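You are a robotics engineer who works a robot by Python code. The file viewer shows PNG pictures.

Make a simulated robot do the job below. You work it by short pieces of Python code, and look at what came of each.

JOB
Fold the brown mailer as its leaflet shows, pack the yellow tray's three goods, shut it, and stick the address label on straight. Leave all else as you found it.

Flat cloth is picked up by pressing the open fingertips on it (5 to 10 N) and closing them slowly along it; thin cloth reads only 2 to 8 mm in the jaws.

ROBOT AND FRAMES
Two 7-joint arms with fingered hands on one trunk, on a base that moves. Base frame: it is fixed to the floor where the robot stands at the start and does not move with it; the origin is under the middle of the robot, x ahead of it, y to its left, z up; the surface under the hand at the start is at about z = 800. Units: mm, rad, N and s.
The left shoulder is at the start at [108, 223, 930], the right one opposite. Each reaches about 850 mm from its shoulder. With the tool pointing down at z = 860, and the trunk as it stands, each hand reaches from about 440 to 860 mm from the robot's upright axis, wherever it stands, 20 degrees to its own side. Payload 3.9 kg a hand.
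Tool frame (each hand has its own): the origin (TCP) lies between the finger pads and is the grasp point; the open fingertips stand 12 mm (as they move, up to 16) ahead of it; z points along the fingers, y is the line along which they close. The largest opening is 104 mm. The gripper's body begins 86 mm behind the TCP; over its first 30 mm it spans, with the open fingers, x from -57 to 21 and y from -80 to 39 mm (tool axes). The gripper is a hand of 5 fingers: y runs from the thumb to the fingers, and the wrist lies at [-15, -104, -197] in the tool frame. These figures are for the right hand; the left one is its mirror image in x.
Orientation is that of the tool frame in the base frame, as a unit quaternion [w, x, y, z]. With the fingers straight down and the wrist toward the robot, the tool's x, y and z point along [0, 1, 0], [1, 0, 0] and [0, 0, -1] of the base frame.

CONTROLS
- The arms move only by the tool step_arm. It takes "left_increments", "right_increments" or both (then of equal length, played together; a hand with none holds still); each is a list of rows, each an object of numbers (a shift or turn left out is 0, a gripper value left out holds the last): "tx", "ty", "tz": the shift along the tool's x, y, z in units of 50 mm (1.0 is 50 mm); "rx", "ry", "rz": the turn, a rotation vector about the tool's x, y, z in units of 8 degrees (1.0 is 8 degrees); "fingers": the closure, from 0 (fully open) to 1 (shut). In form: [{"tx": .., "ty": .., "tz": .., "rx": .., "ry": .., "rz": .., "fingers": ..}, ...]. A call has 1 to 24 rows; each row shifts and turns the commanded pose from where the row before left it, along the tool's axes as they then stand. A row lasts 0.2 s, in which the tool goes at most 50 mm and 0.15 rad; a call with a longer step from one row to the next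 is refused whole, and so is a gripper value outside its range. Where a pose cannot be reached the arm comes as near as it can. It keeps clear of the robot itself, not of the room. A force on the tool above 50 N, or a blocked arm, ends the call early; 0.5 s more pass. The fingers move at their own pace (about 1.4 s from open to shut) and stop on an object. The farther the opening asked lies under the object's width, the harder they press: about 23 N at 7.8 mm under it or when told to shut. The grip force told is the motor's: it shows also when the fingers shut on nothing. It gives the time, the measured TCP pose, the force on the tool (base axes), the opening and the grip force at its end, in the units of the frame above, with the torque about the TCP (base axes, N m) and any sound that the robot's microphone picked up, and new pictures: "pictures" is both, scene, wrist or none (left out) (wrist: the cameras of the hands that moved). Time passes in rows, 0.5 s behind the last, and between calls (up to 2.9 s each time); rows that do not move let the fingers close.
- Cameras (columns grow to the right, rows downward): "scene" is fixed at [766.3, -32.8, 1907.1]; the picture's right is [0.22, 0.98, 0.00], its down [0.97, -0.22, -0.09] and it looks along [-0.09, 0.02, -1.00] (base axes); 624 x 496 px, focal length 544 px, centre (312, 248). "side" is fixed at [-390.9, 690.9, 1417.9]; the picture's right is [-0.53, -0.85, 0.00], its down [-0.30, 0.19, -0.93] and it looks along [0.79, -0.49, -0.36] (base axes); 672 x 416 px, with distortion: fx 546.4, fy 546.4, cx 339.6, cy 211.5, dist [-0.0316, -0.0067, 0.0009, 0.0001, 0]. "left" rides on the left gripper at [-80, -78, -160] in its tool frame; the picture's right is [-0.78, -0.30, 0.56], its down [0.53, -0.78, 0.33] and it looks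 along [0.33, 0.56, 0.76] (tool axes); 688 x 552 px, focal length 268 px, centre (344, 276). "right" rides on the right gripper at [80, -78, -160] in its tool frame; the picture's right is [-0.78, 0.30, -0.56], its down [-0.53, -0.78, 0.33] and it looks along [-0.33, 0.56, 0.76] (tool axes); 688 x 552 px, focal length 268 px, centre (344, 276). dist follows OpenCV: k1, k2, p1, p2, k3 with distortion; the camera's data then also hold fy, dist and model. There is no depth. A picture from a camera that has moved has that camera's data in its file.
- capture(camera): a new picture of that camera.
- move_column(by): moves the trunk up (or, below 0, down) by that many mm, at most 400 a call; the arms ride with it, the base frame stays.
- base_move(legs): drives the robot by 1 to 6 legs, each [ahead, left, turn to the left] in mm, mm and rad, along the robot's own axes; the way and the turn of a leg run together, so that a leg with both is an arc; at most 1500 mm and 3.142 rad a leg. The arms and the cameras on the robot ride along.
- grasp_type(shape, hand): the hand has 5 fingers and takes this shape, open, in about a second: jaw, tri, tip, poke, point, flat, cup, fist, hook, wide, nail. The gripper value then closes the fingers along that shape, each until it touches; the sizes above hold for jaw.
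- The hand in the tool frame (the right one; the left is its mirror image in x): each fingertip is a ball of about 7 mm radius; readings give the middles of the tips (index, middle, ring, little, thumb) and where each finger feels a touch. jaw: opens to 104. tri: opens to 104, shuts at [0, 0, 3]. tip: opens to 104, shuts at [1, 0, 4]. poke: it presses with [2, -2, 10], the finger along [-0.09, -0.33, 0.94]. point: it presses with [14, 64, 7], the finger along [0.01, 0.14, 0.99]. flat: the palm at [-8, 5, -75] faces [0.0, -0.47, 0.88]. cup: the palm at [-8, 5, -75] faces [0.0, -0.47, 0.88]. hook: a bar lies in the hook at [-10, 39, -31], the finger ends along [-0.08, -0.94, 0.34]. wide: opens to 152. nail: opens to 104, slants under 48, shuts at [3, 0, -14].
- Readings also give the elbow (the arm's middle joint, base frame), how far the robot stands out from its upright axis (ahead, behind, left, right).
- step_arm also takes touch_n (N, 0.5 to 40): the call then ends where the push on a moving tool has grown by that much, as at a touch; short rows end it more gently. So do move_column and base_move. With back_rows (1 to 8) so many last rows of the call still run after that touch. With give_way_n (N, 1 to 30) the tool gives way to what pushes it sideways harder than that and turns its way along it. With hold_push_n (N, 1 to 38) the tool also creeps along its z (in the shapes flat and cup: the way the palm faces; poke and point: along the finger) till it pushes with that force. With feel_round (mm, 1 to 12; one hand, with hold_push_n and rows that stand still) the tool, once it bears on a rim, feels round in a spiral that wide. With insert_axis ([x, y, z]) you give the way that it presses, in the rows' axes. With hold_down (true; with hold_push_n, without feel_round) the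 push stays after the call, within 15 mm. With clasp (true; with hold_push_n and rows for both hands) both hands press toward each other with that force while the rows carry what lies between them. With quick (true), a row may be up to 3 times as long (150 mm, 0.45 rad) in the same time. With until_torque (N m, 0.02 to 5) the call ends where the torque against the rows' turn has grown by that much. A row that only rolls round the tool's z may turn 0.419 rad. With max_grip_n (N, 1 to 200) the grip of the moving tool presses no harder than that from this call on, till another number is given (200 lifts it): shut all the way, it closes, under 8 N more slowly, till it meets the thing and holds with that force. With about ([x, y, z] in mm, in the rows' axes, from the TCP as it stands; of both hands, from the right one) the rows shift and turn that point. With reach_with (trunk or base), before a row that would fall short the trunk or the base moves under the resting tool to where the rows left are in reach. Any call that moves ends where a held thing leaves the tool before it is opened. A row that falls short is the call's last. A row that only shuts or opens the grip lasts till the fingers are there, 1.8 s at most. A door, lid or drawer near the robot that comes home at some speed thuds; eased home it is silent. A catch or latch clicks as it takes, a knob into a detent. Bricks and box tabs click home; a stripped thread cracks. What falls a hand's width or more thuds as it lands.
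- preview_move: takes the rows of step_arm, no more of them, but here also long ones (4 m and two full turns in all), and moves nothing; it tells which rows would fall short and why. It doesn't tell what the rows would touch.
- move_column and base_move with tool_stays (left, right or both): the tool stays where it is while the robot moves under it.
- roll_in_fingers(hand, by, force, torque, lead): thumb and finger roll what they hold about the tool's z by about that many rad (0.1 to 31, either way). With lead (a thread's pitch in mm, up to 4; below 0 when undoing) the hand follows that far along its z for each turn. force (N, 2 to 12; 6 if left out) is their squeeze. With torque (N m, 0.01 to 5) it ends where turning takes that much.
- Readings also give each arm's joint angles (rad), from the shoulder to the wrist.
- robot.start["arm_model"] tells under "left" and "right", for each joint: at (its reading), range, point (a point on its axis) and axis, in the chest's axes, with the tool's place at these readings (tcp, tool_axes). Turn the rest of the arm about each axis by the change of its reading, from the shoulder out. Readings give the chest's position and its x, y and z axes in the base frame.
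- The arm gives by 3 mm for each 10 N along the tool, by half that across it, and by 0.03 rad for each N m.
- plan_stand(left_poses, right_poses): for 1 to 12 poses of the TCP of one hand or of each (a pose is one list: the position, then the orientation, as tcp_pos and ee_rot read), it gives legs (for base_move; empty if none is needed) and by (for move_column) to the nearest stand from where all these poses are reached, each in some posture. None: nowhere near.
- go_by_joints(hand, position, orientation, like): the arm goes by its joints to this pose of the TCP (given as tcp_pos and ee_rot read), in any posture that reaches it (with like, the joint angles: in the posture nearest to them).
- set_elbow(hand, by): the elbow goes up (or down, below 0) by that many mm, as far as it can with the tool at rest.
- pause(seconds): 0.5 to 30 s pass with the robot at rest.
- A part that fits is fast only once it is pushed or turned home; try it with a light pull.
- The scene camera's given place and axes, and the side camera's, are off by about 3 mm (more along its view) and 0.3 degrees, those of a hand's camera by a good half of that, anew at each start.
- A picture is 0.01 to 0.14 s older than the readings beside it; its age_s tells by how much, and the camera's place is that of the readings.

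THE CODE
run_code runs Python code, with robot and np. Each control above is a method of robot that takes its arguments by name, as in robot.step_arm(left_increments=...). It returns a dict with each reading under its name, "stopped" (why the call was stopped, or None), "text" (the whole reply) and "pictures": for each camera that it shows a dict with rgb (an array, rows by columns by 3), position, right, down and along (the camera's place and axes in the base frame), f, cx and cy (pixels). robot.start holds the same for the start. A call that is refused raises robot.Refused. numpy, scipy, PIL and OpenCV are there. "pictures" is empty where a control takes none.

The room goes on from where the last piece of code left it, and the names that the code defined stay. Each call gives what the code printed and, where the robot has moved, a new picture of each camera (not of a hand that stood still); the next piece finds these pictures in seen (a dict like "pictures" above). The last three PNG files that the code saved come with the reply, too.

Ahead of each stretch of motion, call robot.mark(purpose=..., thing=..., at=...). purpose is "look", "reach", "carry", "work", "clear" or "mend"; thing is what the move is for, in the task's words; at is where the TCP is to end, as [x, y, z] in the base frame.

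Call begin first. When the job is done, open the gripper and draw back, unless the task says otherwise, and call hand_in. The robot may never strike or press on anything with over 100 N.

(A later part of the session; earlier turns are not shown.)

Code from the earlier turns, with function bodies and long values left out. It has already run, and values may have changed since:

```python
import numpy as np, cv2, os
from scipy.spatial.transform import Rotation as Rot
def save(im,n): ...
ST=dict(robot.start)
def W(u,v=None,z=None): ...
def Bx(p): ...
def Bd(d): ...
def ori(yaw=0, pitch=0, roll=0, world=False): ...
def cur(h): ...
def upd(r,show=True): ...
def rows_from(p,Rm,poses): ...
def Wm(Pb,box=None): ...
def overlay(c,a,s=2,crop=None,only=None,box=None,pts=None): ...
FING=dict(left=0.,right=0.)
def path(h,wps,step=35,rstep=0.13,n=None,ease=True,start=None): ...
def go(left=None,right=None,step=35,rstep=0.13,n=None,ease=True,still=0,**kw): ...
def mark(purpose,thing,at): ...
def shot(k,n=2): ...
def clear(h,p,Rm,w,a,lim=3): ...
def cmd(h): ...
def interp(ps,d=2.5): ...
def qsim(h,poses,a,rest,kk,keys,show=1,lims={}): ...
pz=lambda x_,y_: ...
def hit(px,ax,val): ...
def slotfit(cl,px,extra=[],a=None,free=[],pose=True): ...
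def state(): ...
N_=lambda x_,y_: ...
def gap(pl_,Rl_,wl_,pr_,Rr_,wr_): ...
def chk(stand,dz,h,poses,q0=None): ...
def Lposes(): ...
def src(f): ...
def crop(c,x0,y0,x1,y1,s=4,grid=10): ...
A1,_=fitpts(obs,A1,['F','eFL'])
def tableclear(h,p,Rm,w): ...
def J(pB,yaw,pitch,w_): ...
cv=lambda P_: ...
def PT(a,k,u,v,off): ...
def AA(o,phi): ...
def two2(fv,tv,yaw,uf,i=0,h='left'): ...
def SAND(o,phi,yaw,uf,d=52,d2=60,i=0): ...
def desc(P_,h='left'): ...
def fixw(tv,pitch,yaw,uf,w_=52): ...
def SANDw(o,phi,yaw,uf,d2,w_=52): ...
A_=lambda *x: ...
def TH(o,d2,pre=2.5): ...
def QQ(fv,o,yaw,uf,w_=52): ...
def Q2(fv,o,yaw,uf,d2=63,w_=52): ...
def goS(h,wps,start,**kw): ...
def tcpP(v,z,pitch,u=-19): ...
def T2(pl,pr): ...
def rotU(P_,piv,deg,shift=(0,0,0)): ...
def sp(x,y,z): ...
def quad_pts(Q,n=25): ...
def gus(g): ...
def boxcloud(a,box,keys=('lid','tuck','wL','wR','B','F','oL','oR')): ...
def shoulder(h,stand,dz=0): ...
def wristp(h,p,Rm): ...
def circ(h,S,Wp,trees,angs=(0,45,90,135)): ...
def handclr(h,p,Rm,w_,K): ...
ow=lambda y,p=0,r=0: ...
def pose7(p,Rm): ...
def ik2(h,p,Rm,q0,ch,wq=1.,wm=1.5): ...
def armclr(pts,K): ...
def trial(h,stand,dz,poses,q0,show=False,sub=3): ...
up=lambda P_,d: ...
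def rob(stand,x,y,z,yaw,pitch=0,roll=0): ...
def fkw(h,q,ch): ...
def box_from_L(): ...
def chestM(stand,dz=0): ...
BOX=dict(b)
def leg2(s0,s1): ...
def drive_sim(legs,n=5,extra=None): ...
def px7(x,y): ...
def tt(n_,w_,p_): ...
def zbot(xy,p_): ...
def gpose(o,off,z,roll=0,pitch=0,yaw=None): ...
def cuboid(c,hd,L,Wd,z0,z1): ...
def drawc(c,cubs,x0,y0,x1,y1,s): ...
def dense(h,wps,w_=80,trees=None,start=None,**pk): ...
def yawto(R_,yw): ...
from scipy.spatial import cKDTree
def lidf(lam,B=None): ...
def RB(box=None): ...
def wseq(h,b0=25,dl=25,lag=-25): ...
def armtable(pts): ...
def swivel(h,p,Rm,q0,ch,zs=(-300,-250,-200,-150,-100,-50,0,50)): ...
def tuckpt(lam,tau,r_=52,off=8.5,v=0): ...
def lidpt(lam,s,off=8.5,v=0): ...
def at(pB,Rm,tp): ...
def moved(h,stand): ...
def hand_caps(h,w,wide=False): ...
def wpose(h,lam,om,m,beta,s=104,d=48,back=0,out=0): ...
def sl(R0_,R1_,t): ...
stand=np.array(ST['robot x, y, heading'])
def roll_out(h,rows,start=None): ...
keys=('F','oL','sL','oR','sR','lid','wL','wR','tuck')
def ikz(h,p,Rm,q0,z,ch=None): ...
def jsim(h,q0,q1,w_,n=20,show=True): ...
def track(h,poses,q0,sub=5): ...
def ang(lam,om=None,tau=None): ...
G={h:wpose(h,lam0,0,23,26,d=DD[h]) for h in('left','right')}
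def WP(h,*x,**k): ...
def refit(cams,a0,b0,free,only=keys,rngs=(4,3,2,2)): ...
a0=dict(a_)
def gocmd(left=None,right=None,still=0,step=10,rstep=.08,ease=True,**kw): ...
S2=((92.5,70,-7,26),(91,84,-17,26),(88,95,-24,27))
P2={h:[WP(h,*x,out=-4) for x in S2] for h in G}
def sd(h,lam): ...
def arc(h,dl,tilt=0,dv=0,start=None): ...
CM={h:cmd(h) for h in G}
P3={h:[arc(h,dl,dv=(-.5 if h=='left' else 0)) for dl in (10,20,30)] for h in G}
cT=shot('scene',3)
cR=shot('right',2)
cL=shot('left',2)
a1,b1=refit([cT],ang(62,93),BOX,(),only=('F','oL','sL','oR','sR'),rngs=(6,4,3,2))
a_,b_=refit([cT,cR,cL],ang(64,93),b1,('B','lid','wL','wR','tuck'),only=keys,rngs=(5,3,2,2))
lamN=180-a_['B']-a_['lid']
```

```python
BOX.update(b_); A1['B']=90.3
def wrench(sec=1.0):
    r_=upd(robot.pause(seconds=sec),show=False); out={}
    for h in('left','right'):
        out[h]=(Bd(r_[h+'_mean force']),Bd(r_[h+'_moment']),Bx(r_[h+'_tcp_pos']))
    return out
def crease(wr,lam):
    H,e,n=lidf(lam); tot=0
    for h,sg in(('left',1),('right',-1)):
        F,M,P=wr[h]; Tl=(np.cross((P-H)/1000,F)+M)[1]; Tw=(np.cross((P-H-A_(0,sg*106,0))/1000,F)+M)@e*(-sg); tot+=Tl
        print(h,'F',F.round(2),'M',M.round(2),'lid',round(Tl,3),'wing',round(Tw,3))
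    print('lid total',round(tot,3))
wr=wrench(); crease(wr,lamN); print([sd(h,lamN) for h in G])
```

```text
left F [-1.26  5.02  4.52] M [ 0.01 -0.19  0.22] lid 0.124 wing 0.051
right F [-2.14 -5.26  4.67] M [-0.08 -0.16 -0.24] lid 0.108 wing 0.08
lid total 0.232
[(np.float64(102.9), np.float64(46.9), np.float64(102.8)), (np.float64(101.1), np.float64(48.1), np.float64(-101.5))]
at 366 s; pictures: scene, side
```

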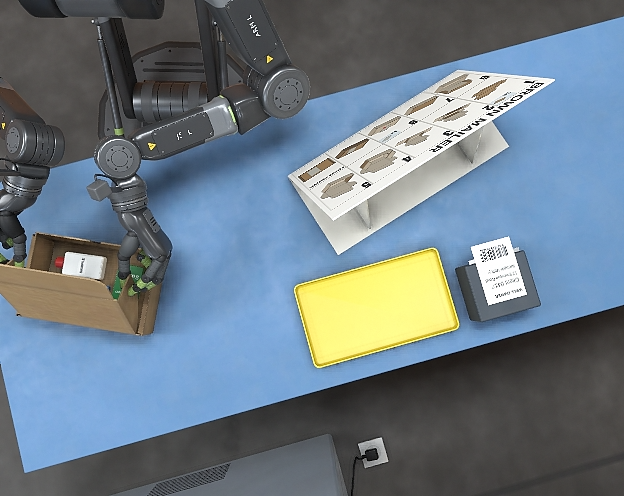

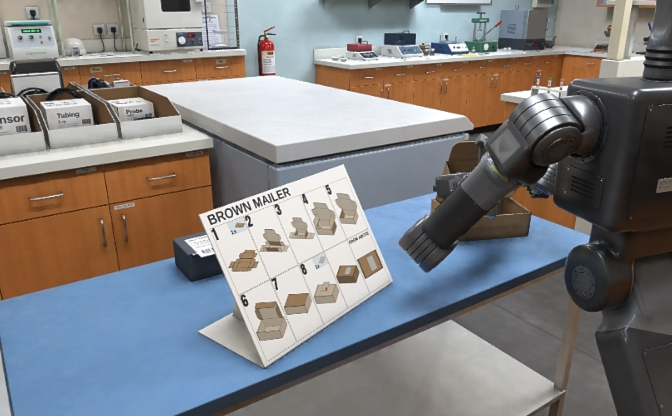

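```python
CM={h:cmd(h) for h in G}
P4={h:[arc(h,dl,tilt=t) for dl,t in ((8,-2),(15.5,-6))] for h in G}
for h in G: print(h,Bx(CM[h][0]).round(),[Bx(x[0]).round() for x in P4[h]],clear(h,P4[h][-1][0]+[0,0,3],P4[h][-1][1],3,ang(48,94),lim=10))
gocmd(**P4,step=8,preview=True)
mark('work','brown mailer (bring the lid down, wings inside)',P4['right'][-1][0])
r=gocmd(**P4,step=8,still=3)
cT=shot('scene',3); cR=shot('right',2); cL=shot('left',2); cD=shot('side',3)
A1['tuck']=0
a_,b_=refit([cT,cR,cL],ang(48,93),BOX,('lid','wL','wR','tuck'),rngs=(6,4,3,2))
lamN=180-a_['B']-a_['lid']; print(Bx(b_['c']).round(1),lamN)
crease({h:(Bd(r[h+'_mean force']),Bd(r[h+'_moment']),Bx(r[h+'_tcp_pos'])) for h in G},lamN)
save(overlay(cT,a_,s=5,crop=(0,190,200,370),box=b_),'a.png')
save(overlay(cR,a_,s=2,crop=(0,100,500,552),box=b_),'b.png')
save(overlay(cL,a_,s=2,crop=(200,100,688,552),box=b_),'c.png')
```

```text
left [-12.  99. 143.] [array([-21.,  99., 130.]), array([-27.,  99., 117.])] {'idx/wL': -5, 'mid/wL': -4, 'thP/wL': 7, 'th/wL': 3, 'lit/oL': 10}
right [ -12. -100.  142.] [array([ -20., -100.,  130.]), array([ -26., -100.,  117.])] {'idx/wR': -4, 'mid/wR': -3, 'thP/wR': 6, 'th/wR': 2, 'lit/oR': 9}
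5 every row is in reach
t 368.1 stopped: None
  l tcpB [-30.1 103.  120. ] F [-0.4  4.   2.6] w 0.9 gf 8.1 idx [-20.6 108.8 127. ] th [-30.1  93.6 121.3]
  r tcpB [ -27.9 -103.4  120.2] F [-1.  -3.9  2. ] w 2.1 gf 7.5 idx [ -19.4 -108.6  127. ] th [-27.8 -94.1 121.6]
   | left_mean force: [0.88, 4.48, 3.25]
   | left_touch: [[-9.9, 2.9, 6.1], [8.4, 1.5, 5.2], -, -, [-1.1, -3.8, -0.1]]
   | right_mean force: [-2.8, -3.8, 1.92]
   | right_touch: [[9.6, 2.9, 6.5], [-7.8, 2.5, 7.8], -, -, [-0.3, -10.6, -16.6]]
   | left joints allow a turn about the tool's z of: [6.109, -1.745]
   | right joints allow a turn about the tool's z of: [1.047, -3.142]
fit n [136, 24, 25] med 0.28 [ 654.2 -435.8  800.4] -21.41 {'F': 85.7, 'B': 90.3, 'eBR': 90, 'eFR': 90, 'oR': 90, 'eBL': 90, 'iR': 181, 'eFL': 90, 'sR': 88, 'lid': np.float64(41.7), 'wL': np.float64(91.9), 'oL': 90, 'iL': 181, 'sL': 88, 'wR': np.float64(96.4), 'tuck': np.float64(11.9)}
[ 2.1 -0.5  0. ] 48.04466338791687
left F [-0.86  4.48  3.25] M [-0.01 -0.13  0.18] lid 0.173 wing 0.072
right F [-1.18 -4.57  1.92] M [ 0.01 -0.07 -0.22] lid 0.073 wing 0.044
lid total 0.246
at 368 s; pictures: scene, right, left, side, a.png, b.png, c.png
```

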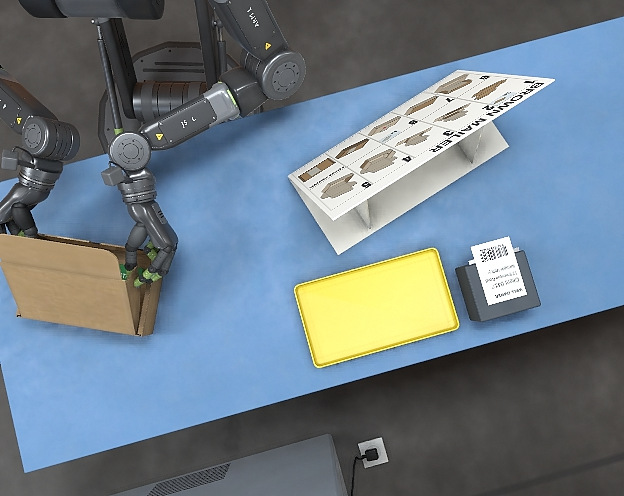

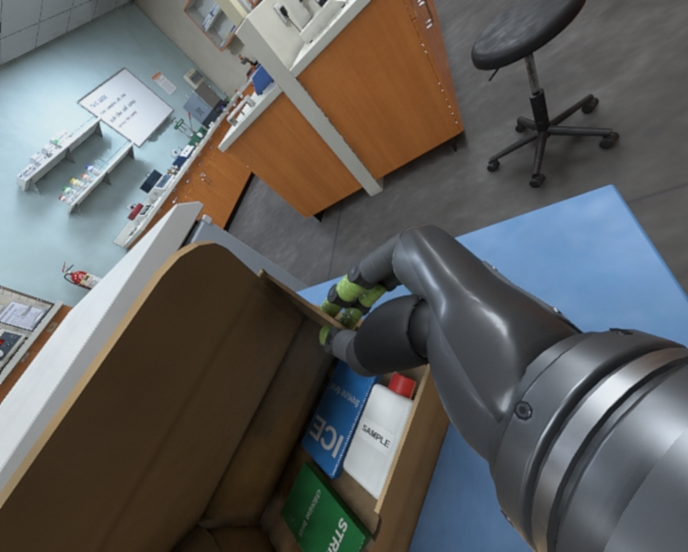

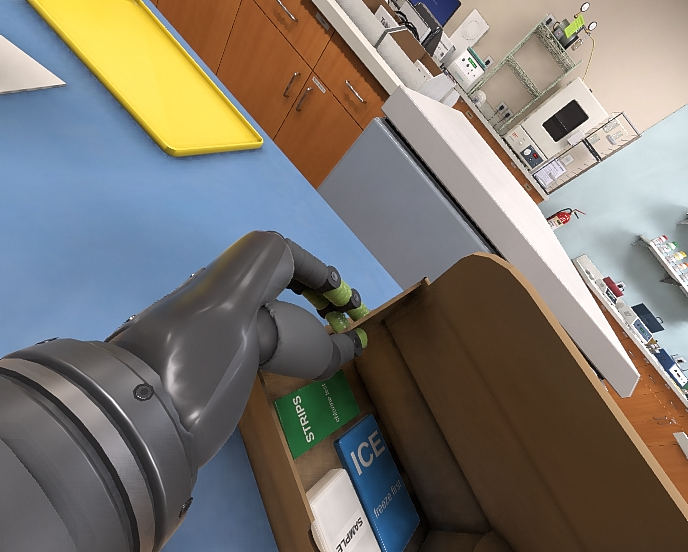

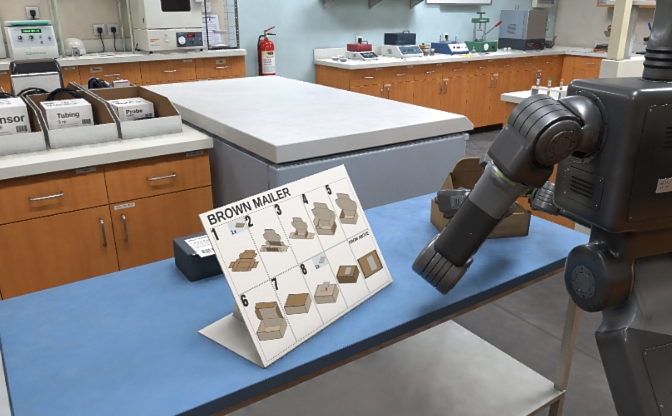

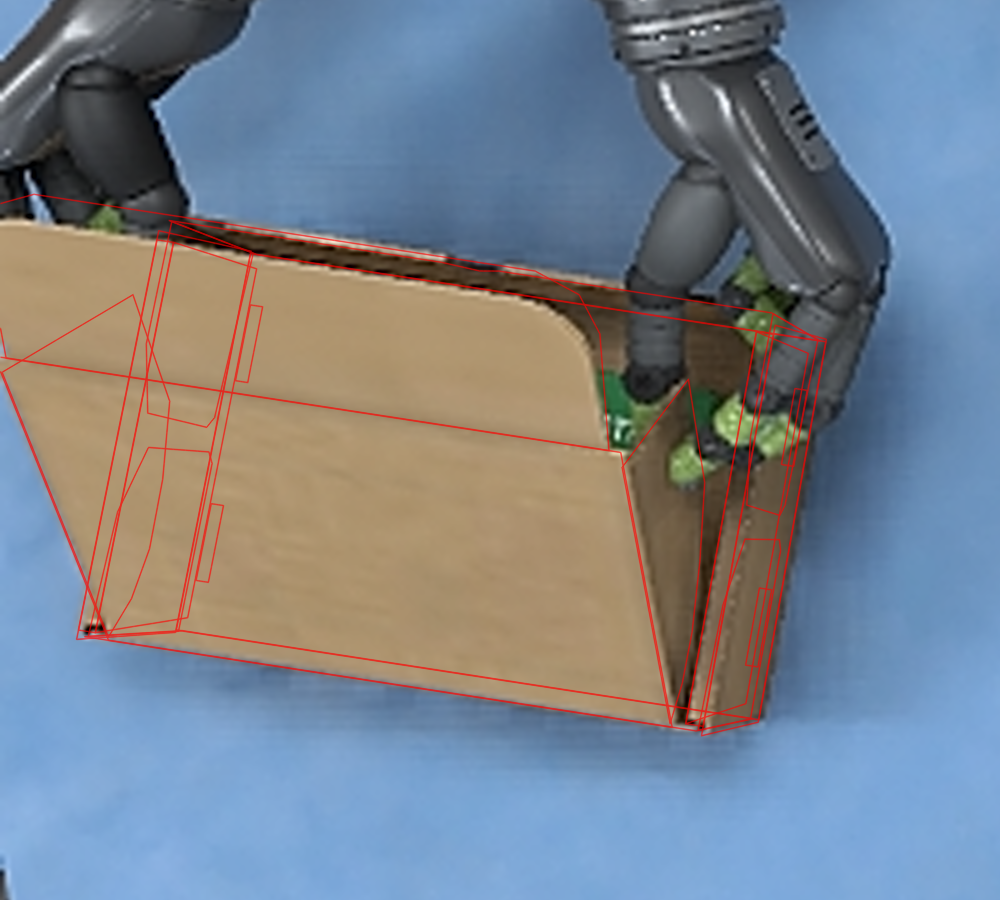

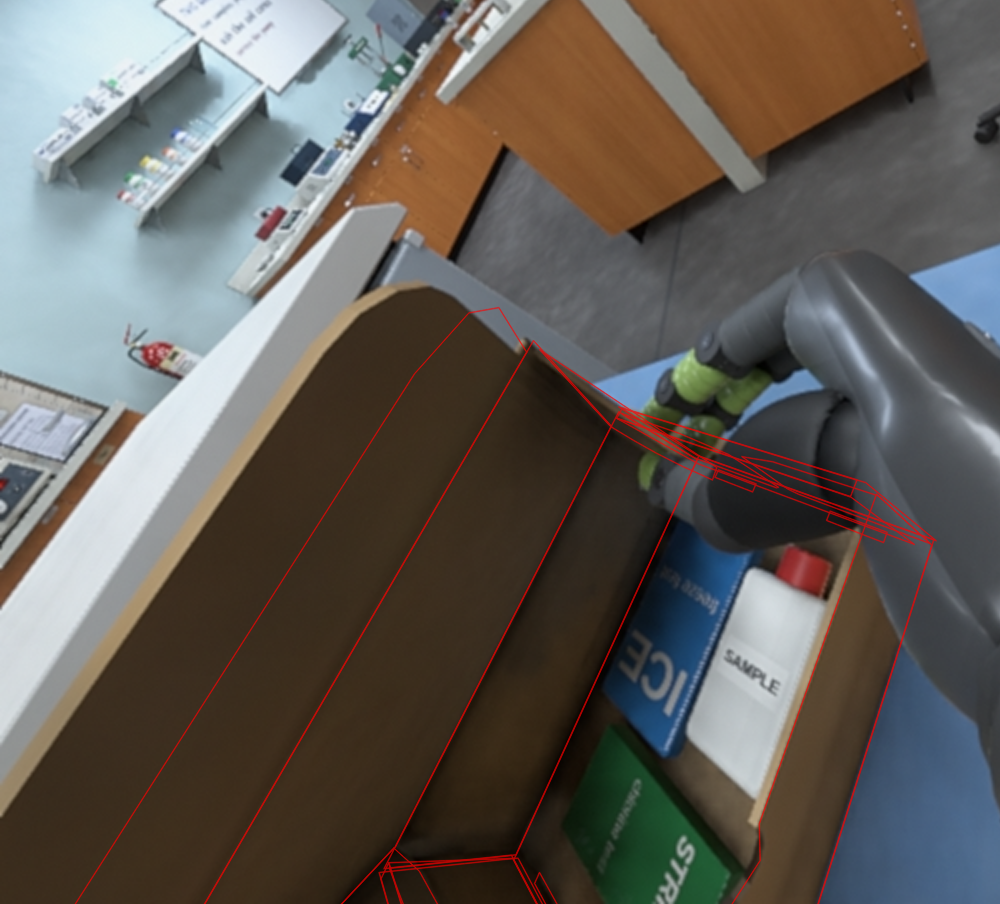

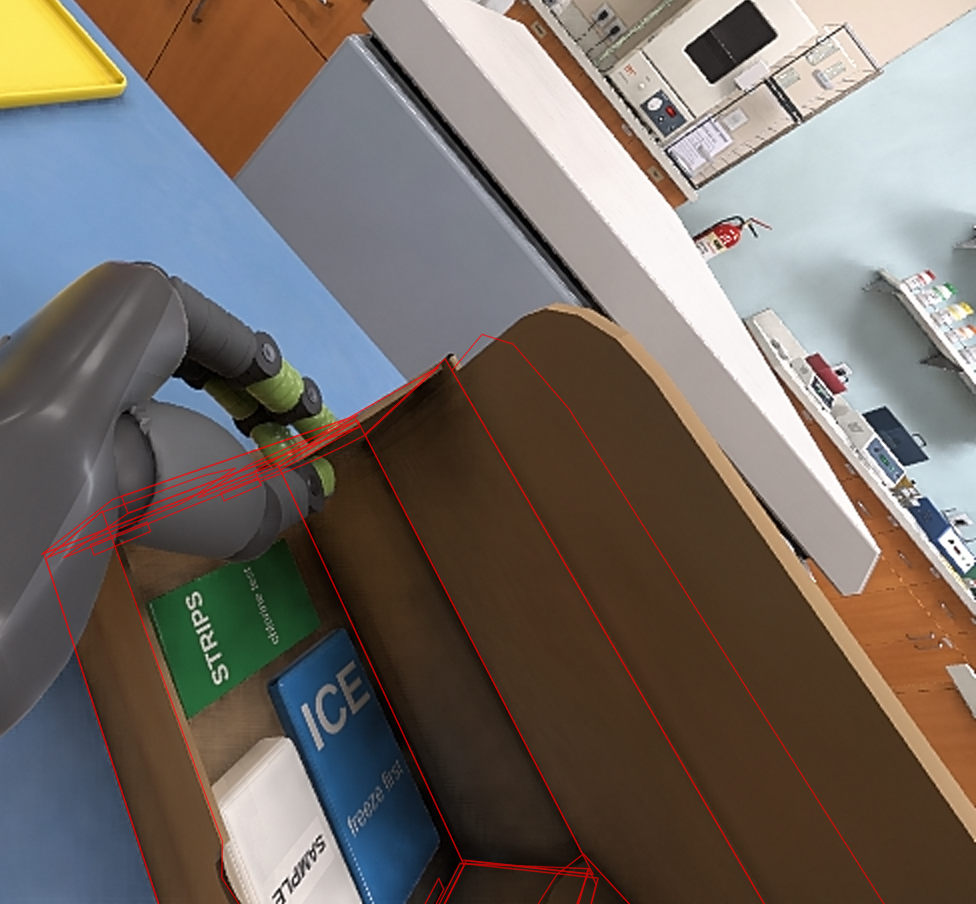

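```python
a0=ang(48,93,0); a0['wR']=96
a_,b_=refit([cT,cR,cL],a0,b_,('lid','wL','wR','tuck'),rngs=(2.5,2,1.5))
BOX.update(b_); lamN=180-a_['B']-a_['lid']; tau0=float(a_['tuck']); A1.update({k:float(a_[k]) for k in('lid','wL','wR','tuck')}); KB=cKDTree(boxcloud(A1,BOX))
def tpose(lam,tau,m,beta,r_=47,v0=-30,back=0,out=0):
    H,e,n=lidf(lam); t_=np.radians(tau); b=np.radians(beta); T=H+149.5*e+A_(0,v0,0)
    t=e*np.cos(t_)+n*np.sin(t_); o=-n*np.cos(t_)+e*np.sin(t_); z=-(t*np.cos(b)-A_(0,1,0)*np.sin(b))
    Rm=np.c_[np.cross(o,z),o,z]@Rot.from_euler('x',-np.radians(m)).as_matrix()
    return W(*(T+r_*t-back*z+out*o-3.3*Rm[:,2])),RB()@Rm
pL,RL=cur('left'); p,Rm=cur('right')
for beta,v0 in ((15,-30),(25,-30),(30,-20),(35,-20),(25,-45)):
    g=tpose(lamN,tau0,18,beta,v0=v0); print(beta,v0,Bx(g[0]).round(),gap(pL,RL,2,*g,3),clear('right',*g,3,ang(lamN,90,tau0),lim=4))
f36=1-38/104
gT=tpose(lamN,tau0,18,28,v0=-28,back=34)
wT=[(p-42*Rm[:,2]+Wm(A_(0,-4,3)[None],BOX)[0]-BOX['c'],Rm,f36),(W(-108,-112,180),sl(Rm,gT[1],.35),f36),(W(-108,-72,238),sl(Rm,gT[1],.85),f36),gT+(f36,)]
old=FING['right']; FING['right']=f36
rows,_=path('right',wT,step=30,rstep=.14); PS=roll_out('right',rows); FING['right']=old
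for a in PS: print(Bx(a[0]).round(),gap(pL,RL,2,*a),clear('right',*a,ang(lamN,88,tau0),lim=12))
print(robot.preview_move(right_increments=rows)['text'].split('\n')[0])
```

```text
fit n [100, 23, 24] med 0.27 [ 654.3 -435.9  800.4] -21.33 {'F': 85.7, 'B': 90.3, 'eBR': 90, 'eFR': 90, 'oR': 90, 'eBL': 90, 'iR': 181, 'eFL': 90, 'sR': 88, 'lid': np.float64(41.9), 'wL': np.float64(91.7), 'oL': 90, 'iL': 181, 'sL': 88, 'wR': np.float64(96.4), 'tuck': np.float64(0.7)}
15 -30 [-59. -31. 221.] (np.float64(23.1), 'wrist', 'cam') {'idx/tuck': 0, 'mid/tuck': 1, 'th/tuck': -1}
25 -30 [-59. -31. 221.] (np.float64(46.2), 'wrist', 'cam') {'idx/tuck': 0, 'mid/tuck': 1, 'th/tuck': -1, 'ring/tuck': 0, 'lit/tuck': 4}
30 -20 [-59. -22. 221.] (np.float64(50.0), 'wrist', 'cam') {'idx/tuck': 0, 'mid/tuck': 1, 'th/tuck': -1, 'ring/tuck': -3, 'lit/tuck': -2}
35 -20 [-59. -22. 221.] (np.float64(61.1), 'wrist', 'cam') {'idx/tuck': 0, 'mid/tuck': 1, 'th/tuck': -1, 'ring/tuck': -7, 'lit/tuck': -4}
25 -45 [-59. -46. 221.] (np.float64(57.9), 'wrist', 'cam') {'idx/tuck': 0, 'mid/tuck': 1, 'th/tuck': -1, 'ring/tuck': 1}
[ -46. -110.  125.] (np.float64(61.5), 'wrist', 'wrist') {}
[ -69. -120.  135.] (np.float64(75.8), 'wrist', 'wrist') {}
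[ -82. -123.  146.] (np.float64(89.4), 'wrist', 'wrist') {}
[ -95. -121.  159.] (np.float64(101.0), 'wrist', 'wrist') {}
[-105. -116.  171.] (np.float64(110.3), 'wrist', 'wrist') {}
[-109. -110.  184.] (np.float64(116.9), 'wrist', 'flange') {}
[-110. -104.  196.] (np.float64(116.3), 'wrist', 'cam') {}
[-111.  -97.  210.] (np.float64(114.9), 'wrist', 'cam') {}
[-111.  -89.  222.] (np.float64(113.5), 'wrist', 'cam') {}
[-110.  -81.  232.] (np.float64(111.1), 'wrist', 'cam') {}
[-108.  -71.  238.] (np.float64(106.7), 'wrist', 'cam') {}
[-91. -55. 242.] (np.float64(91.6), 'wrist', 'cam') {}
[-79. -45. 243.] (np.float64(82.0), 'wrist', 'cam') {}
every row is in reach
at 368 s; pictures: scene, side
```

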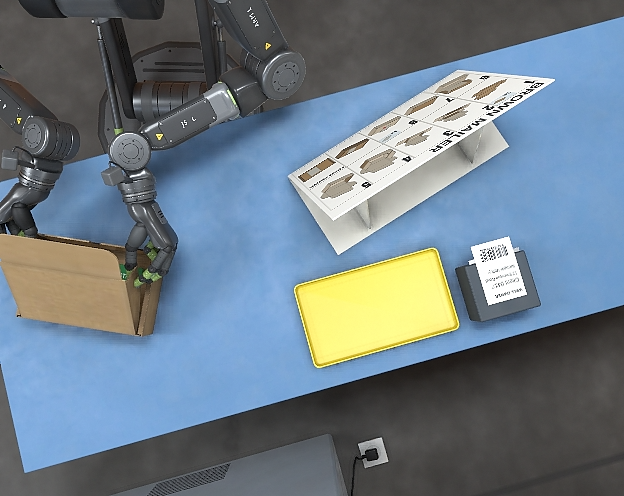

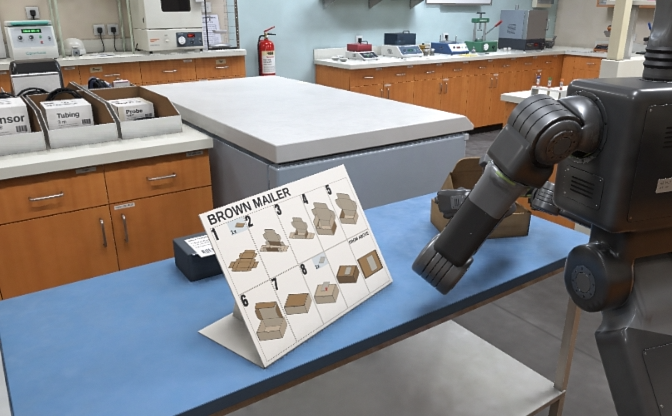

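```python
V0=-36; BT=17
def fpose(lam,tau,phi,w_,r_=45,beta=BT,v0=V0,push=0):
    m=phi-(180-lam+tau); Rm=tpose(lam,tau,m,beta)[1]
    return W(*tuckpt(lam,tau,r_,8.5-push,v0))-Rm@A_(0,w_/2+7,4),Rm
def lpose(lam,s=60,v=-2,off=0,yaw=-65,pitch=0,roll=0):
    Rm=ori(yaw,pitch,roll); H,e,n=lidf(lam); T_=np.array([[-8.5,6.5,4],[9,6.5,3],[0,-7.5,3]])@(RB().T@Rm).T; i=(T_@n).argmax()
    return W(*(lidpt(lam,s,9+off,v)-T_[i])),Rm
RS=[(48,0,3,tpose(48,0,18,BT,49,V0)),(48,20,3,tpose(48,20,12,BT,49,V0)),(48,35,3,tpose(48,35,3,BT,49,V0)),(48,48,3,tpose(48,48,-5,BT,49,V0))]
for lam,tau,phi,w_,r_,b in ((48,58,172,12,47,16),(48,72,164,28,46,13),(48,88,156,38,44,10),(48,106,148,40,43,8),(36,107,146,40,43,8),(26,108,145,40,43,8),(21,108,145,40,43,8)):
    RS.append((lam,tau,w_,fpose(lam,tau,phi,w_,r_,b)))
for lam,tau,w_,g in RS:
    gl=lpose(lam)
    print(lam,tau,Bx(g[0]).round(),'wrist',Bx(g[0]+g[1]@A_(-15,-104,-197)).round(),clear('right',*g,w_,ang(lam,88,tau),lim=10),tableclear('right',*g,w_),gap(*gl,0,*g,w_))
for lam in (48,25,0): print(lam,Bx(lpose(lam)[0]).round(),clear('left',*lpose(lam),0,ang(lam,88,100),lim=8))
print(gap(pL,RL,2,*RS[0][3],3))
trial('right',stand,0,[cur('right')]+wT+[x[3] for x in RS],ST['right_joint angles'],show=True)
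trial('left',stand,0,[cur('left'),(W(-70,150,160),sl(RL,lpose(48)[1],.2)),(W(0,130,215),sl(RL,lpose(48)[1],.7))]+[lpose(l) for l in(48,25,0)],ST['left_joint angles'],show=True)
```

```text
48 0 [-59. -37. 223.] wrist [-275.  -97.  224.] {'idx/tuck': 0, 'mid/tuck': 1, 'th/tuck': -1, 'ring/tuck': 6} ('wrist', 183.3) (np.float64(69.1), 'cam', 'idxP')
48 20 [-70. -37. 209.] wrist [-278. -101.  158.] {'idx/tuck': 0, 'mid/tuck': 1, 'th/tuck': 0, 'ring/tuck': 5, 'lit/tuck': 9} ('wrist', 119.4) (np.float64(80.9), 'cam', 'idxP')
48 35 [-75. -37. 197.] wrist [-274. -107.  126.] {'idx/tuck': 0, 'mid/tuck': 1, 'th/tuck': 0, 'ring/tuck': 4, 'lit/tuck': 7} ('wrist', 88.0) (np.float64(90.8), 'cam', 'idxP')
48 48 [-76. -37. 186.] wrist [-268. -111.   99.] {'idx/tuck': 0, 'mid/tuck': 1, 'thP/tuck': 9, 'th/tuck': -1, 'ring/tuck': 4, 'lit/tuck': 7} ('wrist', 61.2) (np.float64(99.9), 'cam', 'idxP')
48 58 [-77. -38. 173.] wrist [-274. -113.  100.] {'idx/tuck': 1, 'mid/tuck': 1, 'th/tuck': 7, 'ring/tuck': 7} ('wrist', 63.7) (np.float64(100.0), 'thB', 'idx')
48 72 [-79. -40. 156.] wrist [-288. -103.  114.] {'idx/tuck': 1, 'mid/tuck': 1} ('wrist', 79.6) (np.float64(97.2), 'thB', 'idx')
48 88 [-77. -40. 142.] wrist [-295.  -86.  130.] {'idx/tuck': 1, 'mid/tuck': 1} ('wrist', 95.1) (np.float64(92.2), 'thB', 'idx')
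48 106 [-71. -40. 133.] wrist [-292.  -69.  152.] {'idx/tuck': 1, 'mid/tuck': 0} ('thP', 100.0) (np.float64(86.0), 'thB', 'idx')
36 107 [-85. -39. 104.] wrist [-306.  -61.  131.] {'th/F': 9, 'idx/tuck': 1, 'mid/tuck': 0} ('thP', 72.7) (np.float64(90.4), 'idx', 'idx')
26 108 [-91. -39.  79.] wrist [-312.  -54.  109.] {'idx/tuck': 1, 'mid/tuck': 0} ('thP', 47.7) (np.float64(89.8), 'idx', 'idx')
21 108 [-93. -39.  66.] wrist [-314.  -51.   96.] {'idx/F': 5, 'mid/F': 8, 'idx/tuck': 1, 'mid/tuck': 0} ('thP', 34.6) (np.float64(89.8), 'idx', 'idx')
48 [ 48.   7. 129.] {'idx/lid': 2, 'th/lid': 3}
25 [ 30.   7. 112.] {'idx/lid': 2, 'mid/lid': 8, 'th/lid': 3}
0 [21.  7. 87.] {'idx/lid': 2, 'mid/lid': 1, 'th/lid': 2}
(np.float64(35.7), 'wrist', 'cam')
   [ 588. -520.  921.] 0.0 [ 0.1 -0.  -0.6  1.9 -1.1 -1.3  2.6] elbow [ 133. -519.  892.] [np.float64(396.0), np.float64(140.0)]
   [ 546. -523.  935.] 0.0 [-0.1  0.  -0.6  2.  -1.1 -1.3  2.5] elbow [  94. -515.  890.] [np.float64(402.0), np.float64(150.0)]
   [ 513. -501.  980.] 0.0 [-0.1  0.2 -0.7  2.2 -1.3 -1.2  2.2] elbow [  60. -560.  894.] [np.float64(423.0), np.float64(190.0)]
   [ 527. -464. 1038.] 0.0 [ 0.   0.4 -0.8  2.3 -1.1 -1.   1.7] elbow [  96. -633.  908.] [np.float64(452.0), np.float64(213.0)]
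   [ 564. -449. 1043.] 0.0 [ 0.2  0.4 -0.8  2.2 -1.  -0.9  1.5] elbow [ 136. -647.  916.] [np.float64(476.0), np.float64(177.0)]
   [ 585. -449. 1024.] 0.0 [ 0.2  0.3 -0.9  2.1 -1.  -1.   1.4] elbow [ 159. -620.  911.] [np.float64(441.0), np.float64(161.0)]
   [ 575. -445. 1010.] 0.0 [ 0.2  0.4 -1.   2.  -1.5 -0.9  1.7] elbow [ 147. -642.  916.] [np.float64(421.0), np.float64(166.0)]
   [ 571. -443.  997.] 0.0 [ 0.3  0.4 -1.1  1.9 -1.7 -1.   1.9] elbow [ 154. -658.  924.] [np.float64(417.0), np.float64(155.0)]
   [ 570. -443.  986.] 0.0 [ 0.3  0.4 -1.2  1.8 -1.8 -1.1  2. ] elbow [ 166. -670.  932.] [np.float64(414.0), np.float64(144.0)]
   [ 569. -443.  974.] 0.0 [ 0.3  0.5 -1.2  1.8 -1.7 -1.1  1.9] elbow [ 162. -671.  932.] [np.float64(415.0), np.float64(146.0)]
   [ 567. -444.  956.] 0.0 [ 0.2  0.4 -1.1  1.9 -1.6 -1.   1.7] elbow [ 147. -655.  921.] [np.float64(410.0), np.float64(156.0)]
   [ 568. -445.  942.] 0.0 [ 0.2  0.3 -1.   1.9 -1.4 -1.   1.4] elbow [ 139. -628.  910.] [np.float64(398.0), np.float64(170.0)]
   [ 573. -447.  933.] 0.0 [ 0.2  0.3 -1.   1.9 -1.3 -1.1  1.2] elbow [ 143. -603.  903.] [np.float64(389.0), np.float64(178.0)]
   [ 561. -442.  905.] 0.0 [ 0.1  0.2 -1.   1.9 -1.3 -1.1  1.3] elbow [ 131. -592.  899.] [np.float64(375.0), np.float64(182.0)]
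   [ 555. -439.  879.] 0.0 [ 0.1  0.2 -1.   1.8 -1.4 -1.1  1.3] elbow [ 127. -584.  897.] [np.float64(362.0), np.float64(187.0)]
   [ 554. -438.  866.] 0.0 [ 0.1  0.2 -1.   1.8 -1.4 -1.1  1.4] elbow [ 126. -581.  896.] [np.float64(356.0), np.float64(189.0)]
   [ 663. -328.  920.] 0.0 [ 0.1  0.1 -0.5  1.9 -0.8 -1.   2.4] elbow [243. -78. 893.] [np.float64(187.0), np.float64(140.0)]
   [ 644. -271.  960.] 0.0 [ 0.   0.5 -0.4  2.2 -0.2 -0.8  1.8] elbow [259.  53. 929.] [np.float64(167.0), np.float64(155.0)]
   [ 702. -315. 1015.] 0.0 [ 1.   0.8 -0.9  1.6  1.4 -0.8  0.1] elbow [ 453.   74. 1085.] [np.float64(91.0), np.float64(169.0)]
   [ 701. -446.  929.] 0.0 [ 1.2  0.2 -1.1  1.   1.5 -1.1 -0.7] elbow [ 512. -112. 1110.] [np.float64(95.0), np.float64(58.0)]
   [ 685. -440.  912.] 0.0 [ 1.2  0.3 -1.2  1.1  1.5 -1.1 -0.6] elbow [ 509.  -95. 1100.] [np.float64(139.0), np.float64(44.0)]
   [ 677. -437.  888.] 0.0 [ 1.1  0.3 -1.2  1.1  1.4 -1.  -0.6] elbow [ 503.  -89. 1087.] [np.float64(132.0), np.float64(22.0)]
at 368 s; pictures: none, as the robot has not moved
```

```python
for yaw in (15,0,-20,-40):
  for pitch in (-25,-12,0):
    for roll in (-20,-38):
        k=dict(yaw=yaw,pitch=pitch,roll=roll); g=lpose(48,**k)
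        c=clear('left',*g,0,ang(48,88,20),lim=9)
        print(k,'rot',round(np.degrees(Rot.from_matrix(RL.T@g[1]).magnitude())),c,min(gap(*lpose(l,**k),0,*g_,w_)[0] for l,t,w_,g_ in RS[::2]),
          trial('left',stand,0,[cur('left'),(W(-65,150,160),sl(RL,g[1],.2)),(W(10,125,205),sl(RL,g[1],.7)),g,lpose(0,**k)],ST['left_joint angles'],sub=2))
```

```text
{'yaw': 15, 'pitch': -25, 'roll': -20} rot 94 {'mid/lid': 3, 'th/lid': 1} 75.5 [0.01, 0.47, 0.99, 105.0, 19.0]
{'yaw': 15, 'pitch': -25, 'roll': -38} rot 87 {'mid/lid': 2, 'thP/lid': 7, 'th/lid': 1} 75.5 [0.01, 0.47, 1.07, 99.0, 10.0]
{'yaw': 15, 'pitch': -12, 'roll': -20} rot 86 {'mid/lid': 5, 'thP/lid': 6, 'th/lid': 1} 65.4 [0.01, 0.47, 1.27, 107.0, 7.0]
{'yaw': 15, 'pitch': -12, 'roll': -38} rot 77 {'mid/lid': 5, 'thP/lid': 3, 'th/lid': 1, 'lit/lid': 8} 75.8 [0.01, 0.47, 1.34, 106.0, -8.0]
{'yaw': 15, 'pitch': 0, 'roll': -20} rot 80 {'mid/lid': 8, 'thP/lid': 2, 'th/lid': 1} 41.1 [0.01, 0.47, 1.45, 110.0, 9.0]
{'yaw': 15, 'pitch': 0, 'roll': -38} rot 69 {'mid/lid': 6, 'thB/lid': 3, 'thP/lid': -1, 'th/lid': 0, 'palm/lid': 1, 'ring/lid': 7, 'lit/lid': 2, 'palm/tuck': 1, 'flange/tuck': -3} 54.1 [0.01, 0.47, 1.52, 113.0, 0.0]
{'yaw': 0, 'pitch': -25, 'roll': -20} rot 106 {'idx/lid': 8, 'mid/lid': 4, 'th/lid': 1} 78.0 [0.02, 0.47, 0.8, 101.0, 24.0]
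{'yaw': 0, 'pitch': -25, 'roll': -38} rot 100 {'mid/lid': 3, 'thP/lid': 9, 'th/lid': 1} 76.8 [0.02, 0.47, 0.77, 89.0, 26.0]
{'yaw': 0, 'pitch': -12, 'roll': -20} rot 98 {'mid/lid': 7, 'thP/lid': 7, 'th/lid': 1} 74.4 [0.01, 0.47, 1.16, 106.0, 7.0]
{'yaw': 0, 'pitch': -12, 'roll': -38} rot 90 {'mid/lid': 6, 'thP/lid': 5, 'th/lid': 1} 77.0 [0.01, 0.47, 1.14, 97.0, 4.0]
{'yaw': 0, 'pitch': 0, 'roll': -20} rot 91 {'thP/lid': 2, 'th/lid': 1} 40.0 [0.01, 0.47, 1.39, 106.0, 0.0]
{'yaw': 0, 'pitch': 0, 'roll': -38} rot 82 {'mid/lid': 8, 'thB/lid': 8, 'thP/lid': 1, 'th/lid': 1, 'flange/tuck': 9} 72.0 [0.01, 0.47, 1.37, 102.0, -1.0]
{'yaw': -20, 'pitch': -25, 'roll': -20} rot 123 {'idx/lid': 5, 'mid/lid': 5, 'th/lid': 1} 77.8 [0.13, 0.3, 0.36, 96.0, 28.0]
{'yaw': -20, 'pitch': -25, 'roll': -38} rot 119 {'idx/lid': 7, 'mid/lid': 3, 'th/lid': 1} 77.7 [12.15, 0.3, 0.13, 79.0, 32.0]
{'yaw': -20, 'pitch': -12, 'roll': -20} rot 114 {'idx/lid': 8, 'mid/lid': 8, 'thP/lid': 9, 'th/lid': 1} 76.7 [0.01, 0.47, 0.94, 98.0, 16.0]
{'yaw': -20, 'pitch': -12, 'roll': -38} rot 109 {'mid/lid': 6, 'thP/lid': 8, 'th/lid': 1} 77.4 [0.02, 0.47, 0.73, 81.0, 29.0]
{'yaw': -20, 'pitch': 0, 'roll': -20} rot 107 {'thP/lid': 4, 'th/lid': 1} 51.5 [0.01, 0.47, 1.22, 102.0, -2.0]
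{'yaw': -20, 'pitch': 0, 'roll': -38} rot 100 {'mid/lid': 9, 'thP/lid': 4, 'th/lid': 1} 86.0 [0.02, 0.47, 1.07, 87.0, 14.0]
{'yaw': -40, 'pitch': -25, 'roll': -20} rot 141 {'idx/lid': 2, 'mid/lid': 5, 'th/lid': 1} 78.3 [13.36, 0.21, 0.13, 93.0, 33.0]
{'yaw': -40, 'pitch': -25, 'roll': -38} rot 138 {'idx/lid': 3, 'mid/lid': 2, 'th/lid': 1} 79.3 [42.78, 0.27, 0.13, 79.0, 29.0]
{'yaw': -40, 'pitch': -12, 'roll': -20} rot 132 {'idx/lid': 5, 'mid/lid': 8, 'th/lid': 1} 84.5 [0.04, 0.41, 0.59, 88.0, 26.0]
{'yaw': -40, 'pitch': -12, 'roll': -38} rot 128 {'idx/lid': 7, 'mid/lid': 5, 'th/lid': 1} 79.6 [15.69, 0.3, 0.13, 71.0, 31.0]
{'yaw': -40, 'pitch': 0, 'roll': -20} rot 124 {'idx/lid': 7, 'thP/lid': 7, 'th/lid': 1} 72.9 [0.02, 0.47, 0.95, 87.0, 17.0]
{'yaw': -40, 'pitch': 0, 'roll': -38} rot 118 {'mid/lid': 8, 'thP/lid': 8, 'th/lid': 1} 89.2 [0.06, 0.47, 0.53, 68.0, 38.0]
at 368 s; pictures: none, as the robot has not moved
```

```python
gT=tpose(lamN,tau0,18,BT,49,V0,back=33)
p,Rm=cmd('right'); pl,Rl=cmd('left')
mark('clear','brown mailer (right wing)',p-42*Rm[:,2])
dvw=RB()@A_(0,1,0)
r=upd(robot.step_arm(right_increments=rows_from(p,Rm,[(p-2*dvw,Rm,.8),(p-5*dvw,Rm,f36)])+[{'fingers':f36}],left_increments=rows_from(pl,Rl,[(pl+1*dvw-[0,0,.5],Rl),(pl+2*dvw-[0,0,1],Rl)])+[{'tz':0.}])); FING['right']=f36
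cT=shot('scene',2); cL=shot('left',2)
a_,b_=refit([cT,cL],ang(48,90,tau0),BOX,('lid',),rngs=(3,2,1.5)); print(Bx(b_['c']).round(1),180-a_['B']-a_['lid'])
```

```text
t 369.9 stopped: None
  l tcpB [-30.2 102.8 117.9] F [-0.8  1.7  2.6] w 0.6 gf 9.1 idx [-22.3 107.6 124.6] th [-30.3  93.4 119.3]
  r tcpB [ -30.2 -104.6  117.2] F [0.8 0.5 1.1] w 38.7 gf 0.0 idx [ -15.7 -127.8  121.1] th [-36.1 -78.5 119.6]
   | left_touch: [[-8.4, 1.2, 6.1], [8.5, 2.1, 5.2], -, -, [-1.0, -3.6, -0.8]]
   | left joints allow a turn about the tool's z of: [6.109, -1.745]
   | right joints allow a turn about the tool's z of: [1.222, -3.142]
fit n [73, 20] med 0.29 [ 654.  -440.6  800.4] -21.57 {'F': 85.7, 'B': 90.3, 'eBR': 90, 'eFR': 90, 'oR': 90, 'eBL': 90, 'iR': 181, 'eFL': 90, 'sR': 88, 'lid': np.float64(47.5), 'wL': 90, 'oL': 90, 'iL': 181, 'sL': 88, 'wR': 90, 'tuck': 0.7}
[ 1.5 -4.4  0. ] 42.16722367260272
at 370 s; pictures: scene, right, side
```

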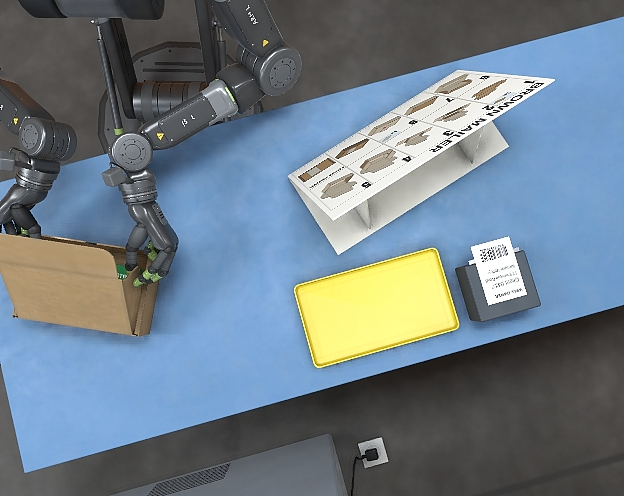

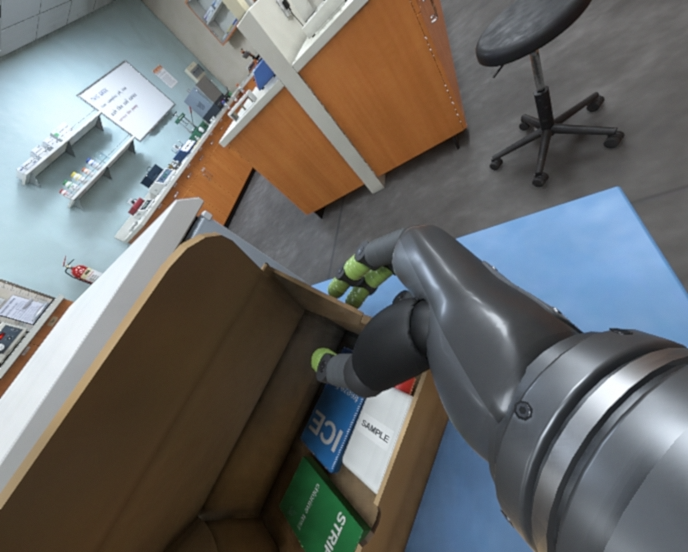

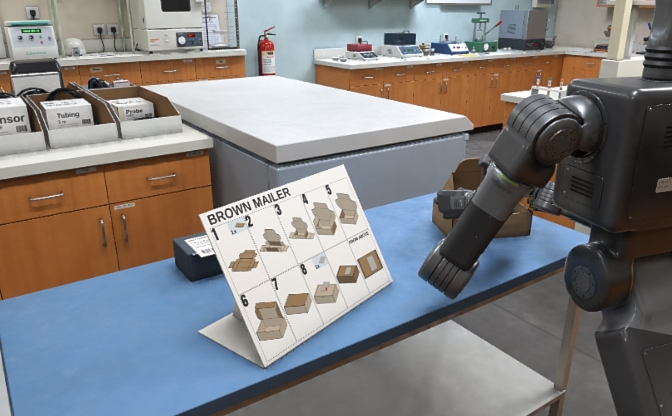

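```python
cR=shot('right',2)
best=None
for l0 in (46,47.5,49):
    a_,b2=refit([cT,cL,cR],ang(l0,88,tau0),b_,('lid',),rngs=(2,1.5,1.5),only=('F','oL','sL','lid','tuck'))
lamN=180-a_['B']-a_['lid']; print(lamN)
save(overlay(cT,a_,s=5,crop=(0,190,200,370),box=b2),'a.png')
save(overlay(cR,a_,s=2,crop=(0,100,500,552),box=b2),'b.png')
```

```text
fit n [70, 16, 14] med 0.41 [ 654.3 -441.2  800.4] -21.08 {'F': 85.7, 'B': 90.3, 'eBR': 90, 'eFR': 90, 'oR': 90, 'eBL': 90, 'iR': 181, 'eFL': 90, 'sR': 88, 'lid': np.float64(42.4), 'wL': 88, 'oL': 90, 'iL': 181, 'sL': 88, 'wR': 88, 'tuck': 0.7}
fit n [69, 17, 14] med 0.33 [ 654.5 -440.9  800.4] -21.09 {'F': 85.7, 'B': 90.3, 'eBR': 90, 'eFR': 90, 'oR': 90, 'eBL': 90, 'iR': 181, 'eFL': 90, 'sR': 88, 'lid': np.float64(41.7), 'wL': 88, 'oL': 90, 'iL': 181, 'sL': 88, 'wR': 88, 'tuck': 0.7}
fit n [69, 17, 14] med 0.33 [ 654.5 -440.9  800.4] -21.09 {'F': 85.7, 'B': 90.3, 'eBR': 90, 'eFR': 90, 'oR': 90, 'eBL': 90, 'iR': 181, 'eFL': 90, 'sR': 88, 'lid': np.float64(41.7), 'wL': 88, 'oL': 90, 'iL': 181, 'sL': 88, 'wR': 88, 'tuck': 0.7}
47.960943365117586
at 370 s; pictures: a.png, b.png
```

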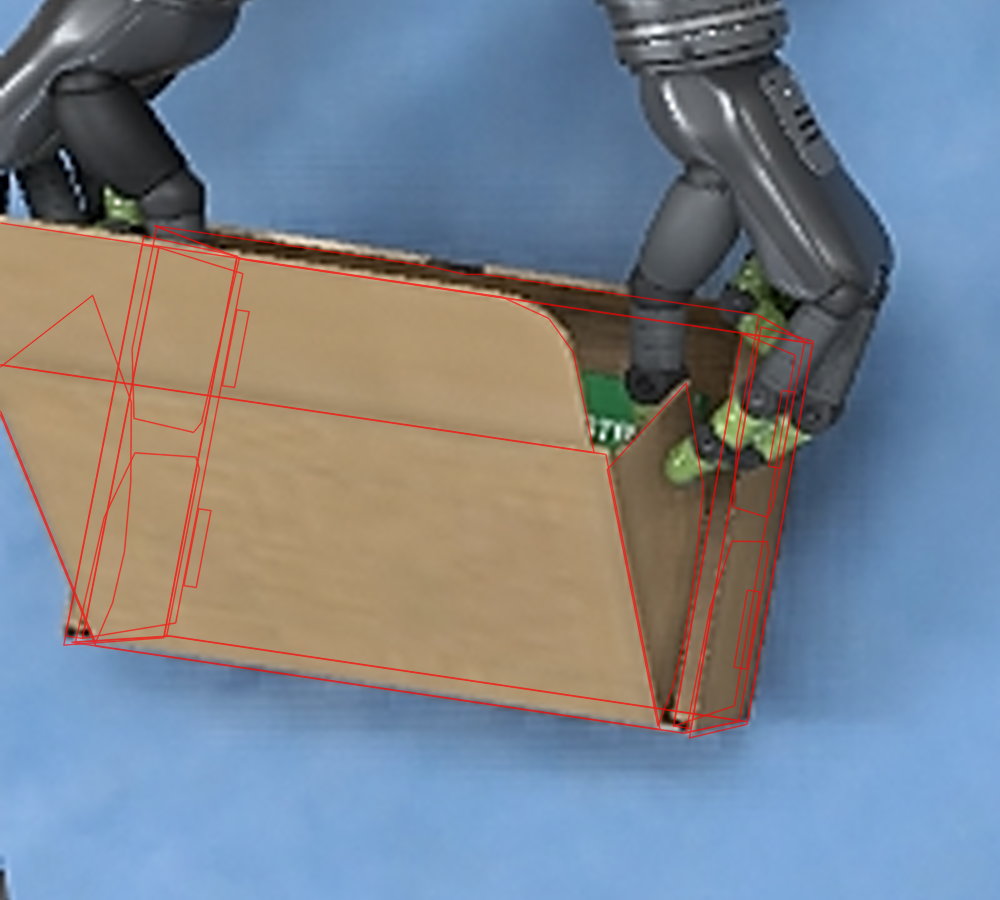

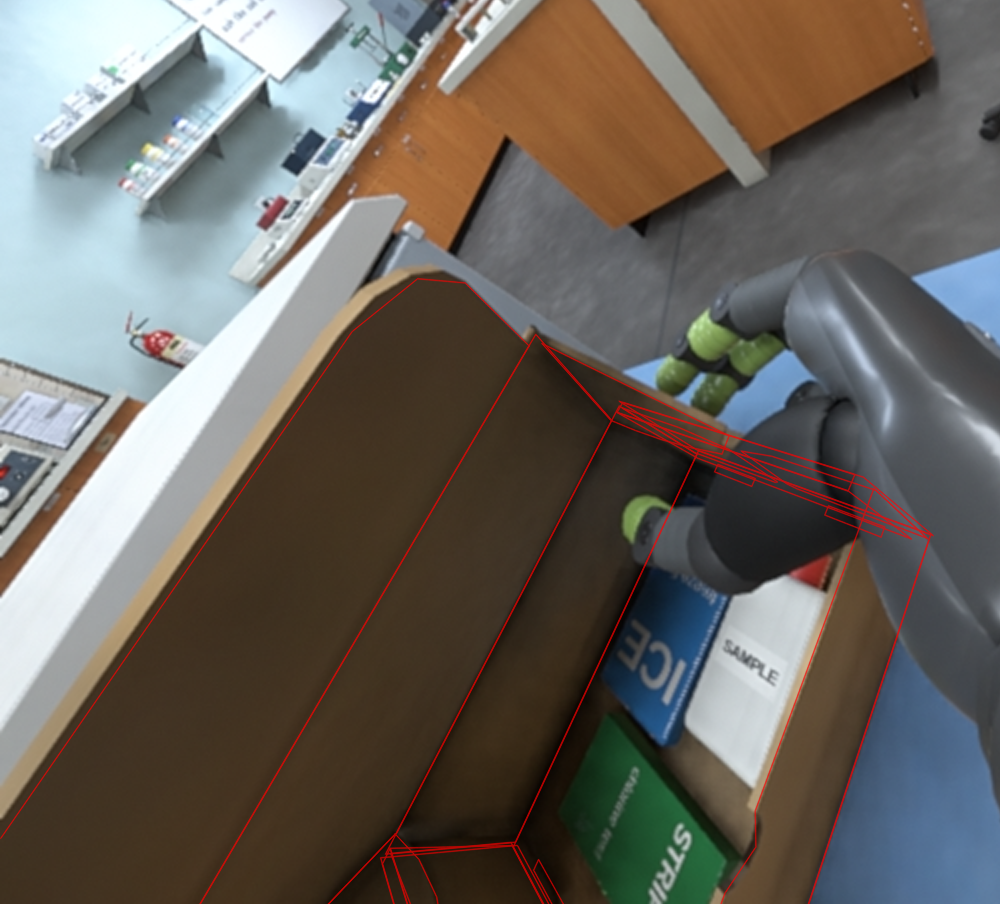

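```python
BOX.update(b2); lamN=48.4; A1.update(ang(lamN,88,tau0)); KB=cKDTree(boxcloud(A1,BOX))
gT=tpose(lamN,tau0,18,BT,49,V0,back=33); gG=tpose(lamN,tau0,18,BT,49,V0)
p,Rm=cur('right'); pL,RL=cur('left')
wT=[(p-42*Rm[:,2]-5*dvw,Rm,f36),(W(-106,-110,180),sl(Rm,gT[1],.35),f36),(W(-107,-72,240),sl(Rm,gT[1],.85),f36),gT+(f36,),gG+(1-24/104,)]
rows,_=path('right',wT,step=26,rstep=.14); PS=roll_out('right',rows)
for a in PS: print(Bx(a[0]).round(),gap(pL,RL,2,*a)[0],clear('right',*a,A1,lim=10))
t_=robot.preview_move(right_increments=rows)['text'].split('\n')[0]; print(t_)
if 'every row' in t_:
    mark('reach','brown mailer (lid tuck)',gG[0])
    r=go(right=wT,step=26,rstep=.14)
    print(ST['right_joint angles'],ST['right_elbow'])
    cT=shot('scene',2); cR=shot('right',2); cL=shot('left',2)
    a_,b_=refit([cT,cL,cR],A1,BOX,('lid','tuck'),rngs=(2.5,2,1.5),only=('F','oL','sL','lid','tuck'))
    save(overlay(cR,a_,s=2,crop=(0,100,500,552),box=b_),'b.png')
```

```text
[ -45. -107.  120.] 67.7 {}
[ -67. -117.  127.] 81.5 {}
[ -79. -121.  137.] 91.3 {}
[ -91. -120.  151.] 99.7 {}
[-100. -116.  165.] 106.6 {}
[-106. -110.  179.] 111.9 {}
[-108. -105.  191.] 112.5 {}
[-109.  -99.  204.] 108.5 {}
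[-109.  -92.  216.] 105.1 {}
[-109.  -85.  227.] 101.4 {}
[-108.  -77.  236.] 96.9 {}
[-103.  -66.  243.] 88.7 {}
[-83. -48. 247.] 71.2 {}
[-67. -40. 237.] 53.6 {'th/tuck': 9}
[-59. -37. 224.] 40.8 {'idx/tuck': 10, 'th/tuck': 9, 'ring/tuck': 6}
every row is in reach
t 373.4 stopped: None
  l tcpB [-31.  106.9 118.8] F [-0.6  1.8  3.8] w 0.1 gf 8.2 idx [-21.2 110.7 125.6] th [-31.6  97.5 118.9]
  r tcpB [-58.1 -36.4 225.1] F [-0.5  0.1  0.1] w 25.7 gf 0.1 idx [-46.2 -28.8 241.9] th [-65.6 -33.9 206.6]
   | left_touch: [[-9.0, 0.9, 6.2], [9.2, 1.0, 4.8], -, -, [-0.8, -2.8, 0.7]]
   | right joints allow a turn about the tool's z of: [1.222, -2.618]
[0.508, 0.464, -1.161, 2.131, -0.97, -1.257, 1.548] [213.0, -684.6, 958.4]
fit n [85, 15, 18] med 0.23 [ 653.2 -441.9  800.4] -21.83 {'F': 85.7, 'B': 90.3, 'eBR': 90, 'eFR': 90, 'oR': 90, 'eBL': 90, 'iR': 181, 'eFL': 90, 'sR': 88, 'lid': np.float64(41.0), 'wL': 88, 'oL': 90, 'iL': 181, 'sL': 88, 'wR': 88, 'tuck': np.float64(5.1)}
at 373 s; pictures: scene, right, side, b.png
```

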